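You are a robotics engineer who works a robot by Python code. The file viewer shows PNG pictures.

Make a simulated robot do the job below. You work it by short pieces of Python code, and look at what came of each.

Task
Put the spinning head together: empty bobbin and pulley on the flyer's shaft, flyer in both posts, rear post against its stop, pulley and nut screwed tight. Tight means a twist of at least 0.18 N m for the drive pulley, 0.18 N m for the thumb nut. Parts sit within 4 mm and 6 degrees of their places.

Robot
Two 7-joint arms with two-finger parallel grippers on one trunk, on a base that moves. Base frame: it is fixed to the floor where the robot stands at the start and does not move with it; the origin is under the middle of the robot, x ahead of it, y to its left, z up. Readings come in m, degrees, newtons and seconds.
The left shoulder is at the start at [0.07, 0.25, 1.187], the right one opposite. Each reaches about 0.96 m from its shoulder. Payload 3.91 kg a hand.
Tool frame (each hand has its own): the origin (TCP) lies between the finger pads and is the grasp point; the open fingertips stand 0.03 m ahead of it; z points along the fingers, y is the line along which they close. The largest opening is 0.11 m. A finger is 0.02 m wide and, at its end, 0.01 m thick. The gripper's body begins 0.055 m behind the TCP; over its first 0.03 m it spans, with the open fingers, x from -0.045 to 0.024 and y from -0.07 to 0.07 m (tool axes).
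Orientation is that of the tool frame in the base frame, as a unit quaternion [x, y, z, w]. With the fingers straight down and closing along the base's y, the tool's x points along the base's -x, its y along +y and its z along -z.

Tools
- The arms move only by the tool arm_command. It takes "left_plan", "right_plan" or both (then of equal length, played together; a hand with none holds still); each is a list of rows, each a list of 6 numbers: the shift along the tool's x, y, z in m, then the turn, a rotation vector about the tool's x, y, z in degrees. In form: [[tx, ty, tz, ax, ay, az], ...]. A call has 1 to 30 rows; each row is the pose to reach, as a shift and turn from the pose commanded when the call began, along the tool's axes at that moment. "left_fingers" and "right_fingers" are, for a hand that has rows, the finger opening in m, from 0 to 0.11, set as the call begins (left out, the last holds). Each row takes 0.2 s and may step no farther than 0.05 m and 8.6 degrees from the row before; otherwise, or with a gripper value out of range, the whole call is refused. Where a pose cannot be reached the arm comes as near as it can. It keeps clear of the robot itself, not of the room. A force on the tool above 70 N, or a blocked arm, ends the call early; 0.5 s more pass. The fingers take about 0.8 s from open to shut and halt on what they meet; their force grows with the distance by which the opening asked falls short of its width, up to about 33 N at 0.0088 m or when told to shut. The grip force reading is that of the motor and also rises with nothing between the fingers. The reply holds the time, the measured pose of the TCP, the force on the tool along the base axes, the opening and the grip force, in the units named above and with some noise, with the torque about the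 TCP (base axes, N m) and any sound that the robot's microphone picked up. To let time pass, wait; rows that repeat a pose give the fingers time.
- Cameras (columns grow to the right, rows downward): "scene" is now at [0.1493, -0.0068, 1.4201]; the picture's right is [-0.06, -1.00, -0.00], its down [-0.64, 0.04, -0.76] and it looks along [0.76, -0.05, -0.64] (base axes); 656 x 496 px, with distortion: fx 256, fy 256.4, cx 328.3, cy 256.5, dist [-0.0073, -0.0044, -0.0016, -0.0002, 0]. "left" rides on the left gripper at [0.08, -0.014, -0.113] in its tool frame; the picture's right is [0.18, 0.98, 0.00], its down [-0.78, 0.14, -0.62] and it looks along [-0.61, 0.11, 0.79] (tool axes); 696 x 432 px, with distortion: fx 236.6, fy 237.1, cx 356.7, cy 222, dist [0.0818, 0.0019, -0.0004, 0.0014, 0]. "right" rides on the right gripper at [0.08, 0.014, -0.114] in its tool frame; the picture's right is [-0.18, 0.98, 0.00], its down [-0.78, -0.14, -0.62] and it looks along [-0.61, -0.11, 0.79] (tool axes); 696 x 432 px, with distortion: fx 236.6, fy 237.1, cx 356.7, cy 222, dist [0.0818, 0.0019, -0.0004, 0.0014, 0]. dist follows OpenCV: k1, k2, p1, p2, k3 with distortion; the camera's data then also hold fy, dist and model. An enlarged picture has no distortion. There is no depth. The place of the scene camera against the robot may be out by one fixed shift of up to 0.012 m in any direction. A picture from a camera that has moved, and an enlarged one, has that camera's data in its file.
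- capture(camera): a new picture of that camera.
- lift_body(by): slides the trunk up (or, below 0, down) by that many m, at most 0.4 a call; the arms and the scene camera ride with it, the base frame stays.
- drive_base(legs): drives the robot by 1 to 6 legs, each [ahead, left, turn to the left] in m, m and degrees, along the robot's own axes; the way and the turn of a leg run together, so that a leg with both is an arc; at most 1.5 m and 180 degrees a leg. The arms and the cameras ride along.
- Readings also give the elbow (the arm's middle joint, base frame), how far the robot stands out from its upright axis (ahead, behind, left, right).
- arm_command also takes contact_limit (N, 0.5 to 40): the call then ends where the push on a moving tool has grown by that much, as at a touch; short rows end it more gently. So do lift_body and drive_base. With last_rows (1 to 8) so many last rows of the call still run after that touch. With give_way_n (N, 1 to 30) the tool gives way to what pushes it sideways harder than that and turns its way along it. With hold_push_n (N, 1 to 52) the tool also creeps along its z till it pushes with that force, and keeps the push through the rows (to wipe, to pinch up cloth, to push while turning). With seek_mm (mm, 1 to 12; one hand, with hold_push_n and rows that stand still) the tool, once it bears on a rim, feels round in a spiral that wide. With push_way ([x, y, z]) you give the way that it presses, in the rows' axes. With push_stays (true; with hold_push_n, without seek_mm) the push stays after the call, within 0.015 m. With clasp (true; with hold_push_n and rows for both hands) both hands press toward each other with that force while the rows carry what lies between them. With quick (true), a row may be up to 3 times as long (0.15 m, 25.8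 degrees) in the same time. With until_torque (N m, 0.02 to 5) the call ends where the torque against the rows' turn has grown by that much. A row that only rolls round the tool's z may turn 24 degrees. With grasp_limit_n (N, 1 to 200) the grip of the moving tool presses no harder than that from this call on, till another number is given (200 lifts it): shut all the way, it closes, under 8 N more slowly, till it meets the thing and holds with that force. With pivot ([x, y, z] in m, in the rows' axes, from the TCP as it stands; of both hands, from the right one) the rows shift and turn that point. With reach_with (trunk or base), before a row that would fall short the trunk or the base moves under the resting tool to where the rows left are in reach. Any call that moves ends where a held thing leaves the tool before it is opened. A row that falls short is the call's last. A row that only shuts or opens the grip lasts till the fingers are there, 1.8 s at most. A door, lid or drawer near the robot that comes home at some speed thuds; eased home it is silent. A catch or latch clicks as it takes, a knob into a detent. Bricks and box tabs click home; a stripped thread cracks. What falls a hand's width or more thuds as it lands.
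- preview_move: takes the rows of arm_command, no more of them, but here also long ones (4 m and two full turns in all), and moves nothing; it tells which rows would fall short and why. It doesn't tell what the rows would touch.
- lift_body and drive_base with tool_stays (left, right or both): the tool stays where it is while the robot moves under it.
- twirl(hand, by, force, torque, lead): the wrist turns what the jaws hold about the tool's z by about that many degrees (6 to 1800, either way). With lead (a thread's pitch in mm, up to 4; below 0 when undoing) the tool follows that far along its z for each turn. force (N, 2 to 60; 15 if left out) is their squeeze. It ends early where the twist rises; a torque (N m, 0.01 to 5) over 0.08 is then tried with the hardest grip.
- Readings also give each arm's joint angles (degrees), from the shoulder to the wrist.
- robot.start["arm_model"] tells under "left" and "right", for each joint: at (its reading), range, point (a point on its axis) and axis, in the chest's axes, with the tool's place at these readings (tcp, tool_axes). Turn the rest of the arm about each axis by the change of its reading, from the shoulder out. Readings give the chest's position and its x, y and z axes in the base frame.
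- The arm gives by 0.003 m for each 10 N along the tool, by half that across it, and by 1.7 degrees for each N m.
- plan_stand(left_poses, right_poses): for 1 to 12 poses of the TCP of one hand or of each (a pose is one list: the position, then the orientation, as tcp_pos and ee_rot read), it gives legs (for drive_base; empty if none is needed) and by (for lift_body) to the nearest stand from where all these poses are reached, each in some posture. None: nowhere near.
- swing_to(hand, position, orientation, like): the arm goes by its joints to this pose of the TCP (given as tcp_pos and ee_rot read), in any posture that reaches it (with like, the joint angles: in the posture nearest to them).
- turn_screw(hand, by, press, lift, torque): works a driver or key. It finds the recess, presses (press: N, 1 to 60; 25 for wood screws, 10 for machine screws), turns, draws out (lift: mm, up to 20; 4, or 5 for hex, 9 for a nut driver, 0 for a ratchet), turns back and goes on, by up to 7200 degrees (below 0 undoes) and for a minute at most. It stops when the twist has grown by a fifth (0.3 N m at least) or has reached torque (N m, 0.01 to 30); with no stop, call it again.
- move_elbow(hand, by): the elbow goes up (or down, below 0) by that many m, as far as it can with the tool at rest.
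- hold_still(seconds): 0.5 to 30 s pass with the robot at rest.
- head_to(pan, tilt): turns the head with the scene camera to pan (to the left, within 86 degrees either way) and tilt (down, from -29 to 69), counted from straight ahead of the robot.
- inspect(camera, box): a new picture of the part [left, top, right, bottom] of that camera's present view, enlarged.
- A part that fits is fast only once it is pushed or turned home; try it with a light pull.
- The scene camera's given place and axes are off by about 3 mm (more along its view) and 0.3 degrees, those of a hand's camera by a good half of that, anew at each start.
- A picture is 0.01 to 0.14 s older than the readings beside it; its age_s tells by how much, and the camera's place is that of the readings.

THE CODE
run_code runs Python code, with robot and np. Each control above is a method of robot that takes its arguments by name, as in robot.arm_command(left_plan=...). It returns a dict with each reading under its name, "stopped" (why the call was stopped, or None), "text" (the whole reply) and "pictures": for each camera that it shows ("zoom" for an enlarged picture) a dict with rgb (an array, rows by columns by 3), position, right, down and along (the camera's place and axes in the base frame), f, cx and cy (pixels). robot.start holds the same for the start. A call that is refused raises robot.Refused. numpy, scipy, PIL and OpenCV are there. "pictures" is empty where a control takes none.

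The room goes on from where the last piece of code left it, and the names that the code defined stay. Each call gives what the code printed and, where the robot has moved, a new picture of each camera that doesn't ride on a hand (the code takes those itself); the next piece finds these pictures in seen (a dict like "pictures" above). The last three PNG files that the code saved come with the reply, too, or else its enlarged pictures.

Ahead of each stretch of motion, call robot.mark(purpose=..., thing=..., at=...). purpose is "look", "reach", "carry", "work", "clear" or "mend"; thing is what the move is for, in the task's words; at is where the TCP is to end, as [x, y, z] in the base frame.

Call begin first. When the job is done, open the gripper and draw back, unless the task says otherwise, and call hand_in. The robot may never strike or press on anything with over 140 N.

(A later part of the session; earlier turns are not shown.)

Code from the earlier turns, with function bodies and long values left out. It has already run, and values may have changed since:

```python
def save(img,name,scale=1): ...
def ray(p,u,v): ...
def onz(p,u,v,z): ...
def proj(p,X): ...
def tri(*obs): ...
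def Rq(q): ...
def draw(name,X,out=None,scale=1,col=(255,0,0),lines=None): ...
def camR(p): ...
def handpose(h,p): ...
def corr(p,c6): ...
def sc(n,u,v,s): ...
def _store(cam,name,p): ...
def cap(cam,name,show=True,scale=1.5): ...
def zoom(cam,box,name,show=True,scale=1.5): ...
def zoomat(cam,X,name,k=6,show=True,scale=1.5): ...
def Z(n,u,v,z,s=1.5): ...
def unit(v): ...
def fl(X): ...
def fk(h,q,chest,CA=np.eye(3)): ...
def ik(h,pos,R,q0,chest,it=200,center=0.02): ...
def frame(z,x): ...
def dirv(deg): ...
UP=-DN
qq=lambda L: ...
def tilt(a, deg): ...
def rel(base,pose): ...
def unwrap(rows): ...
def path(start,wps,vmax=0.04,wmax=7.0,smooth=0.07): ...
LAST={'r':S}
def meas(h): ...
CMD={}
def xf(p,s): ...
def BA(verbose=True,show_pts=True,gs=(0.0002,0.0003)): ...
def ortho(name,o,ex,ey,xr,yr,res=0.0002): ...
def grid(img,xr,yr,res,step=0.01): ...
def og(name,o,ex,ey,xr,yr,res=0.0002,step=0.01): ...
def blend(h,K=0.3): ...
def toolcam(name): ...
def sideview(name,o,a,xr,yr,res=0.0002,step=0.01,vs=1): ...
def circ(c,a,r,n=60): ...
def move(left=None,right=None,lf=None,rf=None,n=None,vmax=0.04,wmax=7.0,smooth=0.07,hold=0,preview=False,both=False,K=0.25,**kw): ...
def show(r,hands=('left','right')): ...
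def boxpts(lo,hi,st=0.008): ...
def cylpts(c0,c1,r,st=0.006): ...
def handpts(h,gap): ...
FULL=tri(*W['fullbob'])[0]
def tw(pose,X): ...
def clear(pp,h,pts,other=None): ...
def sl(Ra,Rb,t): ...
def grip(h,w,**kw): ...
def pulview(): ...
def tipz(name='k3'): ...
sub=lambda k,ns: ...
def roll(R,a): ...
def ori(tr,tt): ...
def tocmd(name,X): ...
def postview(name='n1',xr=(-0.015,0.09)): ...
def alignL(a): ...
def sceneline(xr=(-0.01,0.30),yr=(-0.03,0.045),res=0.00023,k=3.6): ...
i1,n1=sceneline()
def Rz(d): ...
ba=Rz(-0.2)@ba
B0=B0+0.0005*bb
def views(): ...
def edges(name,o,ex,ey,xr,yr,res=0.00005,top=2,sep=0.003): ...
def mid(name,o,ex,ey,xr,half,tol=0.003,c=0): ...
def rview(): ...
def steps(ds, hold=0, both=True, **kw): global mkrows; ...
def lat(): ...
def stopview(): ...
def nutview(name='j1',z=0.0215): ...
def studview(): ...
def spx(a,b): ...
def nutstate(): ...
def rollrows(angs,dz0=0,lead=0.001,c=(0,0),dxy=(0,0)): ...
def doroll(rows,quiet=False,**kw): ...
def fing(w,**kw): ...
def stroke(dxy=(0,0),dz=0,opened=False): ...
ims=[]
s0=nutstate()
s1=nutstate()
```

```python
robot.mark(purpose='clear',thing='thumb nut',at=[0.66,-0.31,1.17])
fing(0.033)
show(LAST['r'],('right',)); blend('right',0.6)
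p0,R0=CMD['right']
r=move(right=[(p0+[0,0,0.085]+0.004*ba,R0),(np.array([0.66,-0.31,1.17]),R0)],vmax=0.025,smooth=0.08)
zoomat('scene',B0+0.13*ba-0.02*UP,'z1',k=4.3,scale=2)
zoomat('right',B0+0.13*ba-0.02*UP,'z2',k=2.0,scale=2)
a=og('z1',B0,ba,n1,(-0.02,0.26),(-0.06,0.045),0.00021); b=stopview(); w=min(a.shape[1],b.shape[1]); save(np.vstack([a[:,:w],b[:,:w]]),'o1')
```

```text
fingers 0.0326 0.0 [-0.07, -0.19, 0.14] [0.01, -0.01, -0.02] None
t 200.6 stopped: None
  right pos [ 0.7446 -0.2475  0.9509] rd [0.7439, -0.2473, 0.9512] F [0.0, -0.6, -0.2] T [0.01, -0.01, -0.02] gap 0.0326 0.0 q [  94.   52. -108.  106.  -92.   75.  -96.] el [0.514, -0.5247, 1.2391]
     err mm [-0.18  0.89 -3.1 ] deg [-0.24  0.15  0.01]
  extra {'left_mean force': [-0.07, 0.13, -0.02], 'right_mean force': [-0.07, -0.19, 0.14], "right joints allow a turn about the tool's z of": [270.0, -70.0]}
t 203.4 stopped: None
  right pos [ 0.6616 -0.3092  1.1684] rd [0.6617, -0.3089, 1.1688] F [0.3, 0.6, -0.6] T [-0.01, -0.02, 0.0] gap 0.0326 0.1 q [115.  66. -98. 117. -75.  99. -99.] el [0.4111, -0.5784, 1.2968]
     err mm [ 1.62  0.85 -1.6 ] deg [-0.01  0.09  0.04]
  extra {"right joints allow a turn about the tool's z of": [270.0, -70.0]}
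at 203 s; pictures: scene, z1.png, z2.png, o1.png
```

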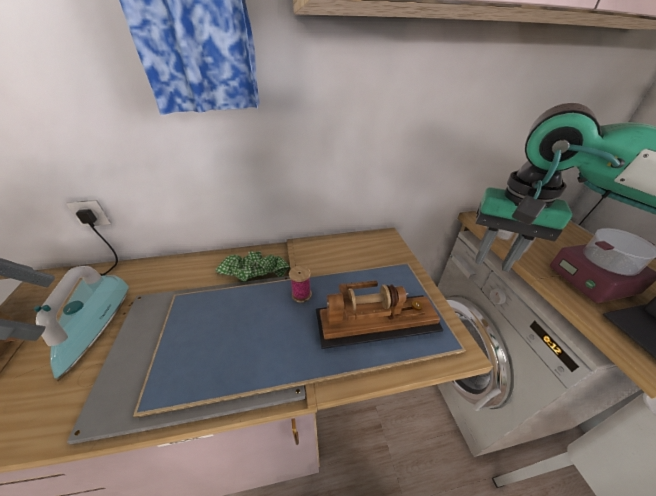

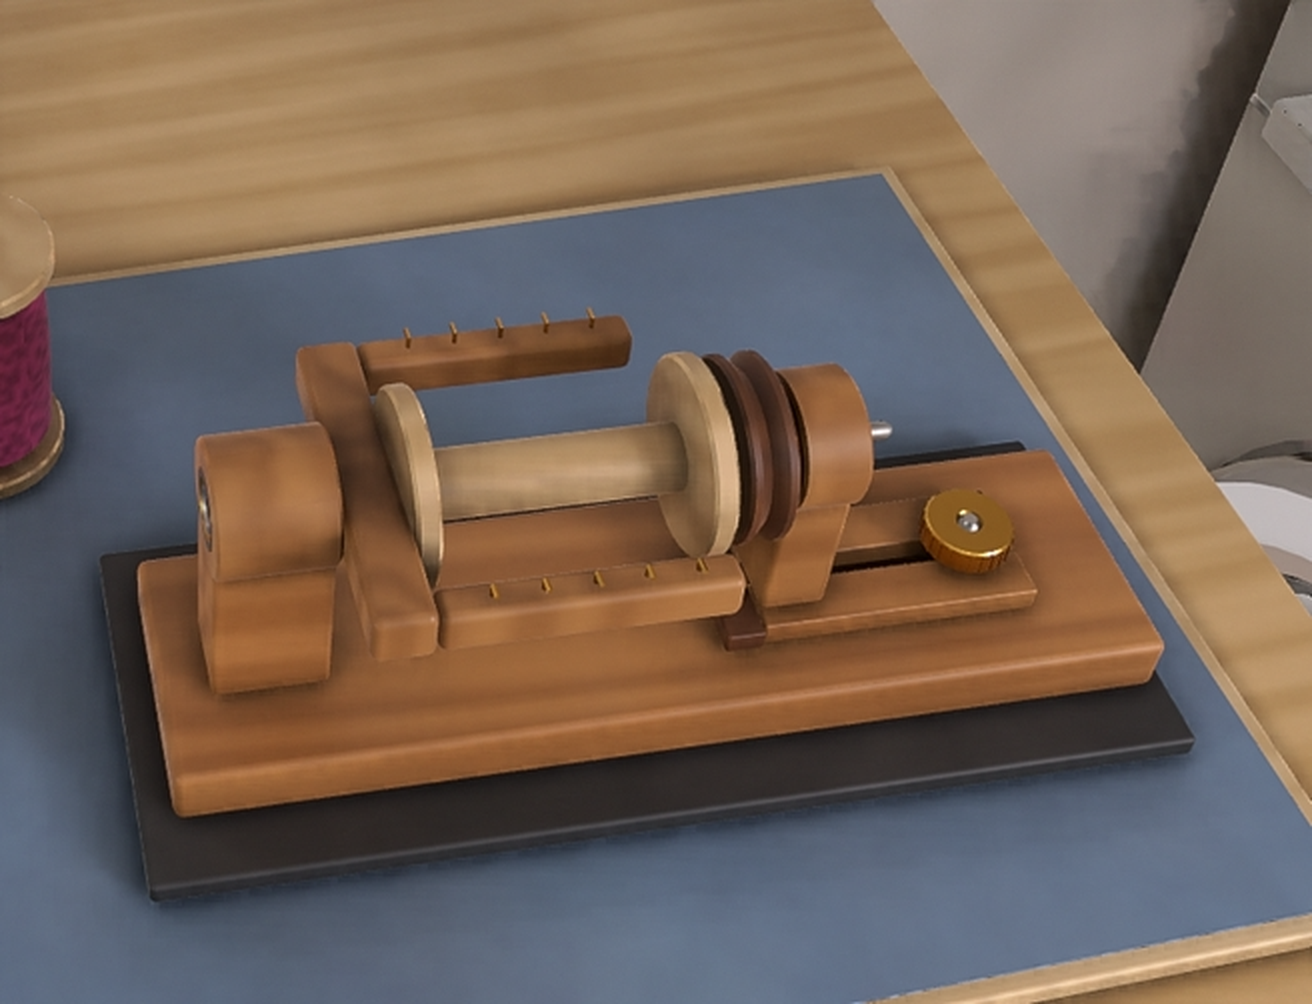

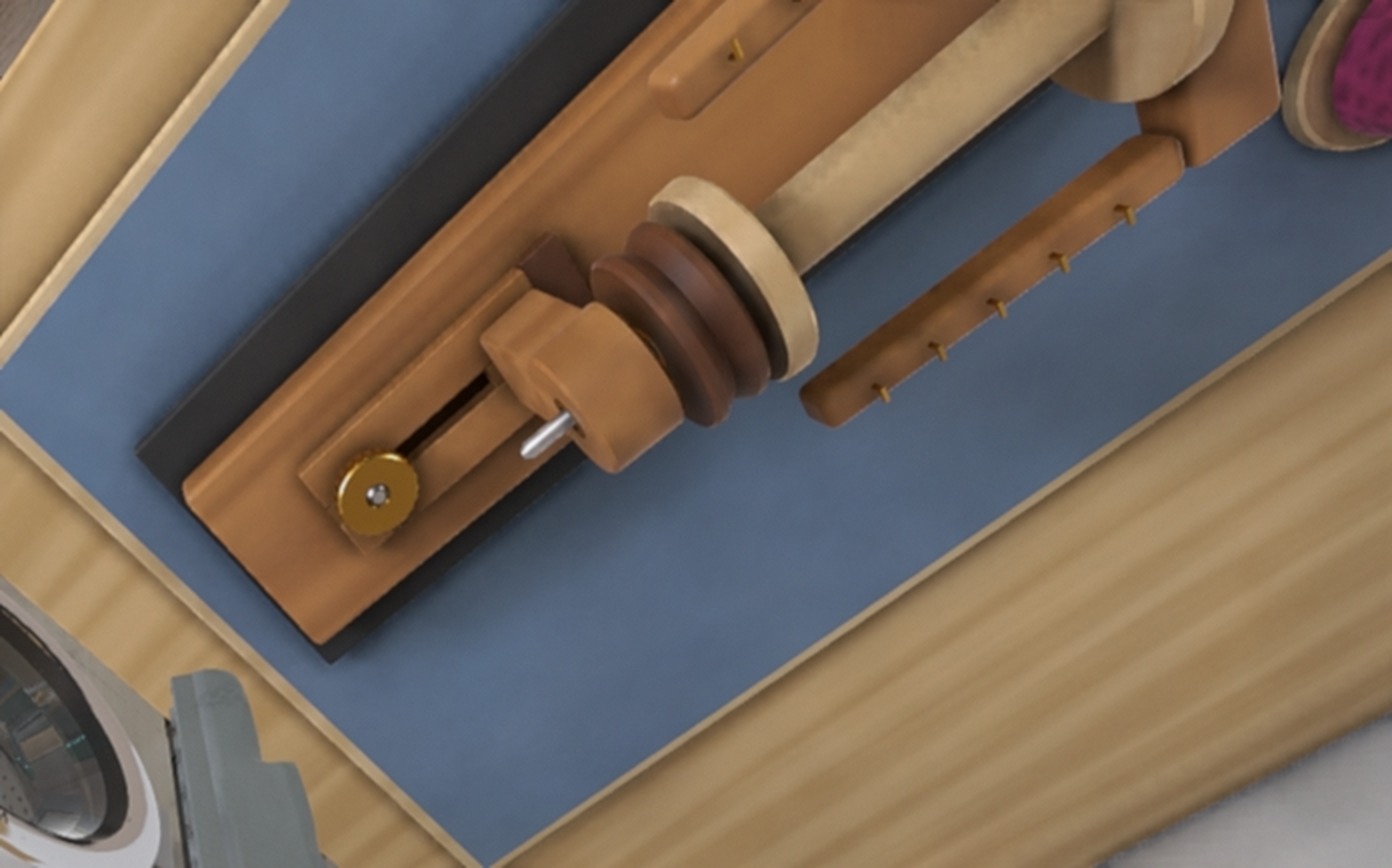

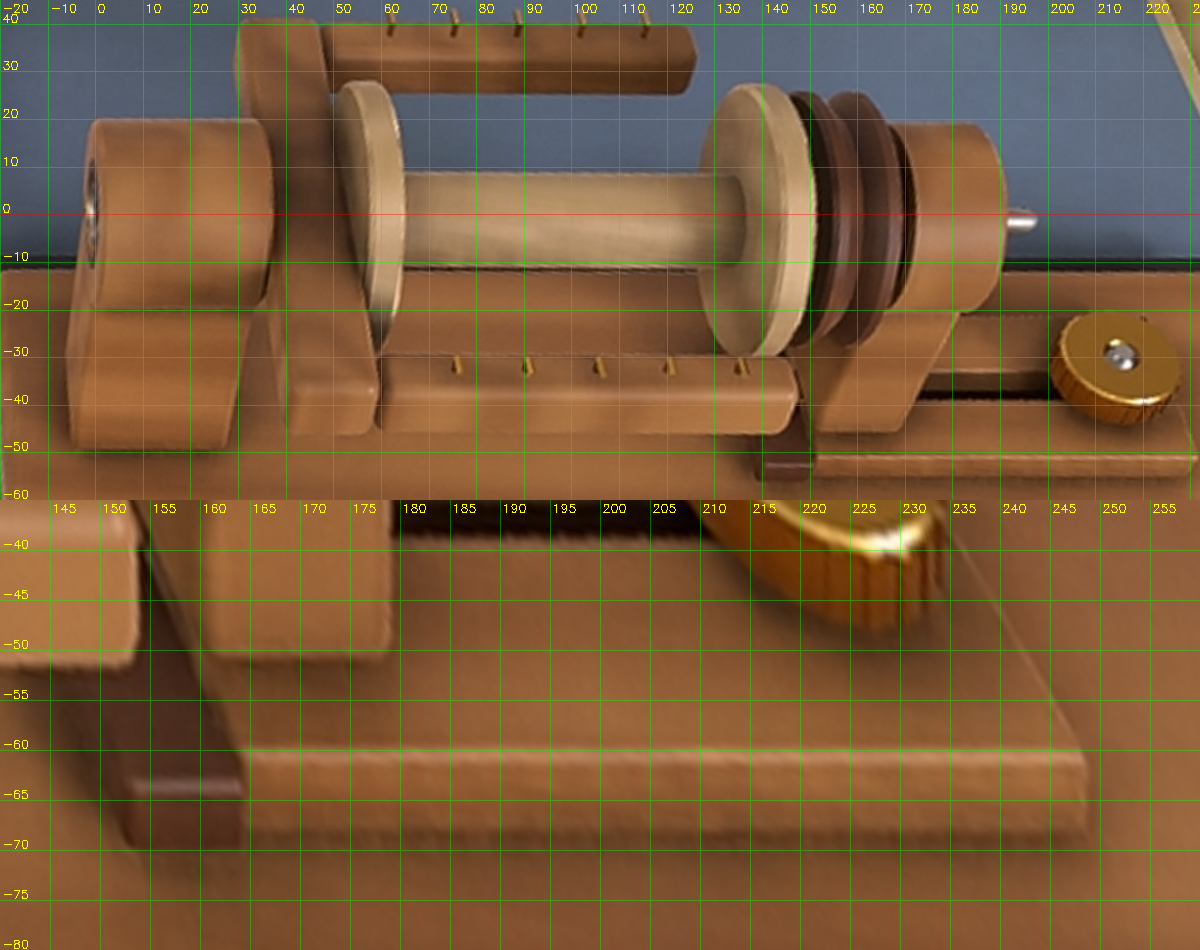

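```python
i1,_=sceneline((-0.01,0.075),(-0.035,0.035),0.00013,6); i2,_=sceneline((0.125,0.21),(-0.035,0.035),0.00013,6)
save(np.hstack([i1,i2]),'o1')
zoomat('right',B0+0.165*ba,'z3',k=4,show=False)
save(sideview('z3',B0,ba,(0.12,0.21),(-0.035,0.035),0.0001,0.005)[0],'o2')
zoomat('scene',FULL-[0,0,0.04],'z4',k=6,show=False); draw('z4',[FULL])
```

```text
at 203 s; pictures: o1.png, o2.png, z4_d.png
```

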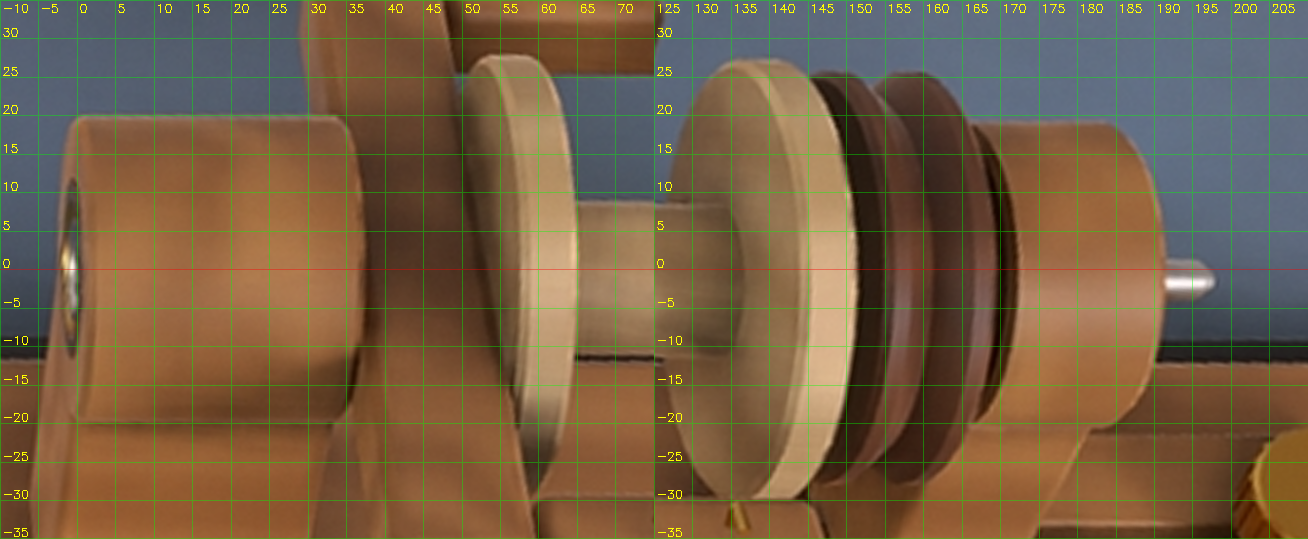

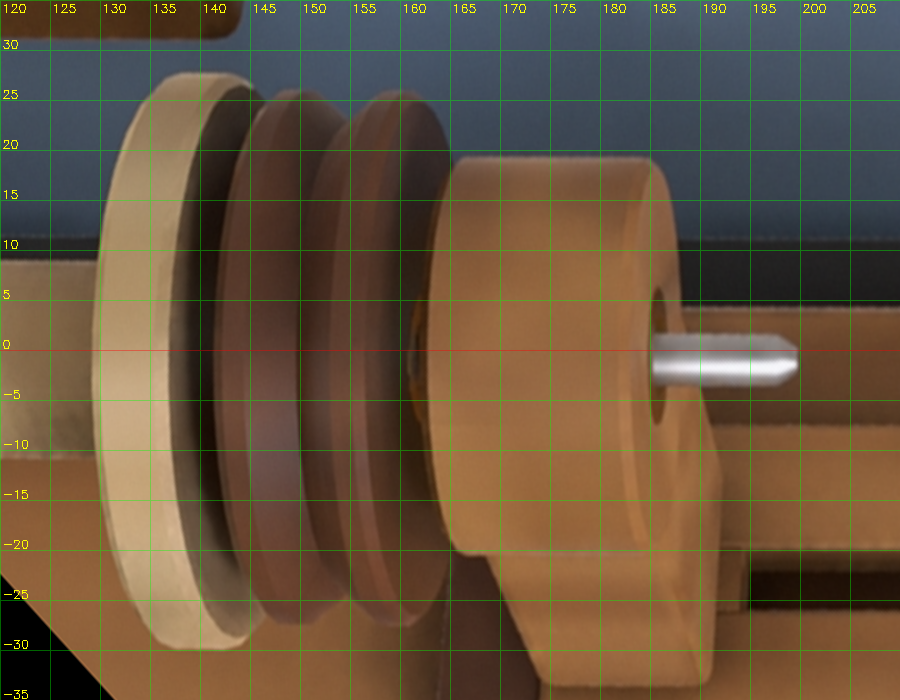

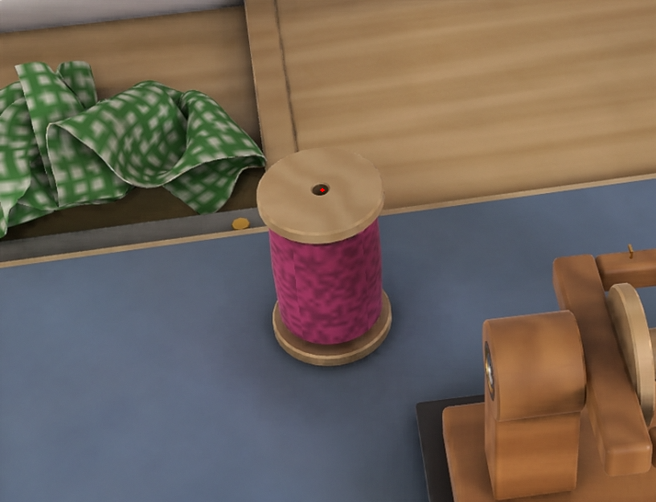

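Request:
hand_in()

```text
Handed in.
```

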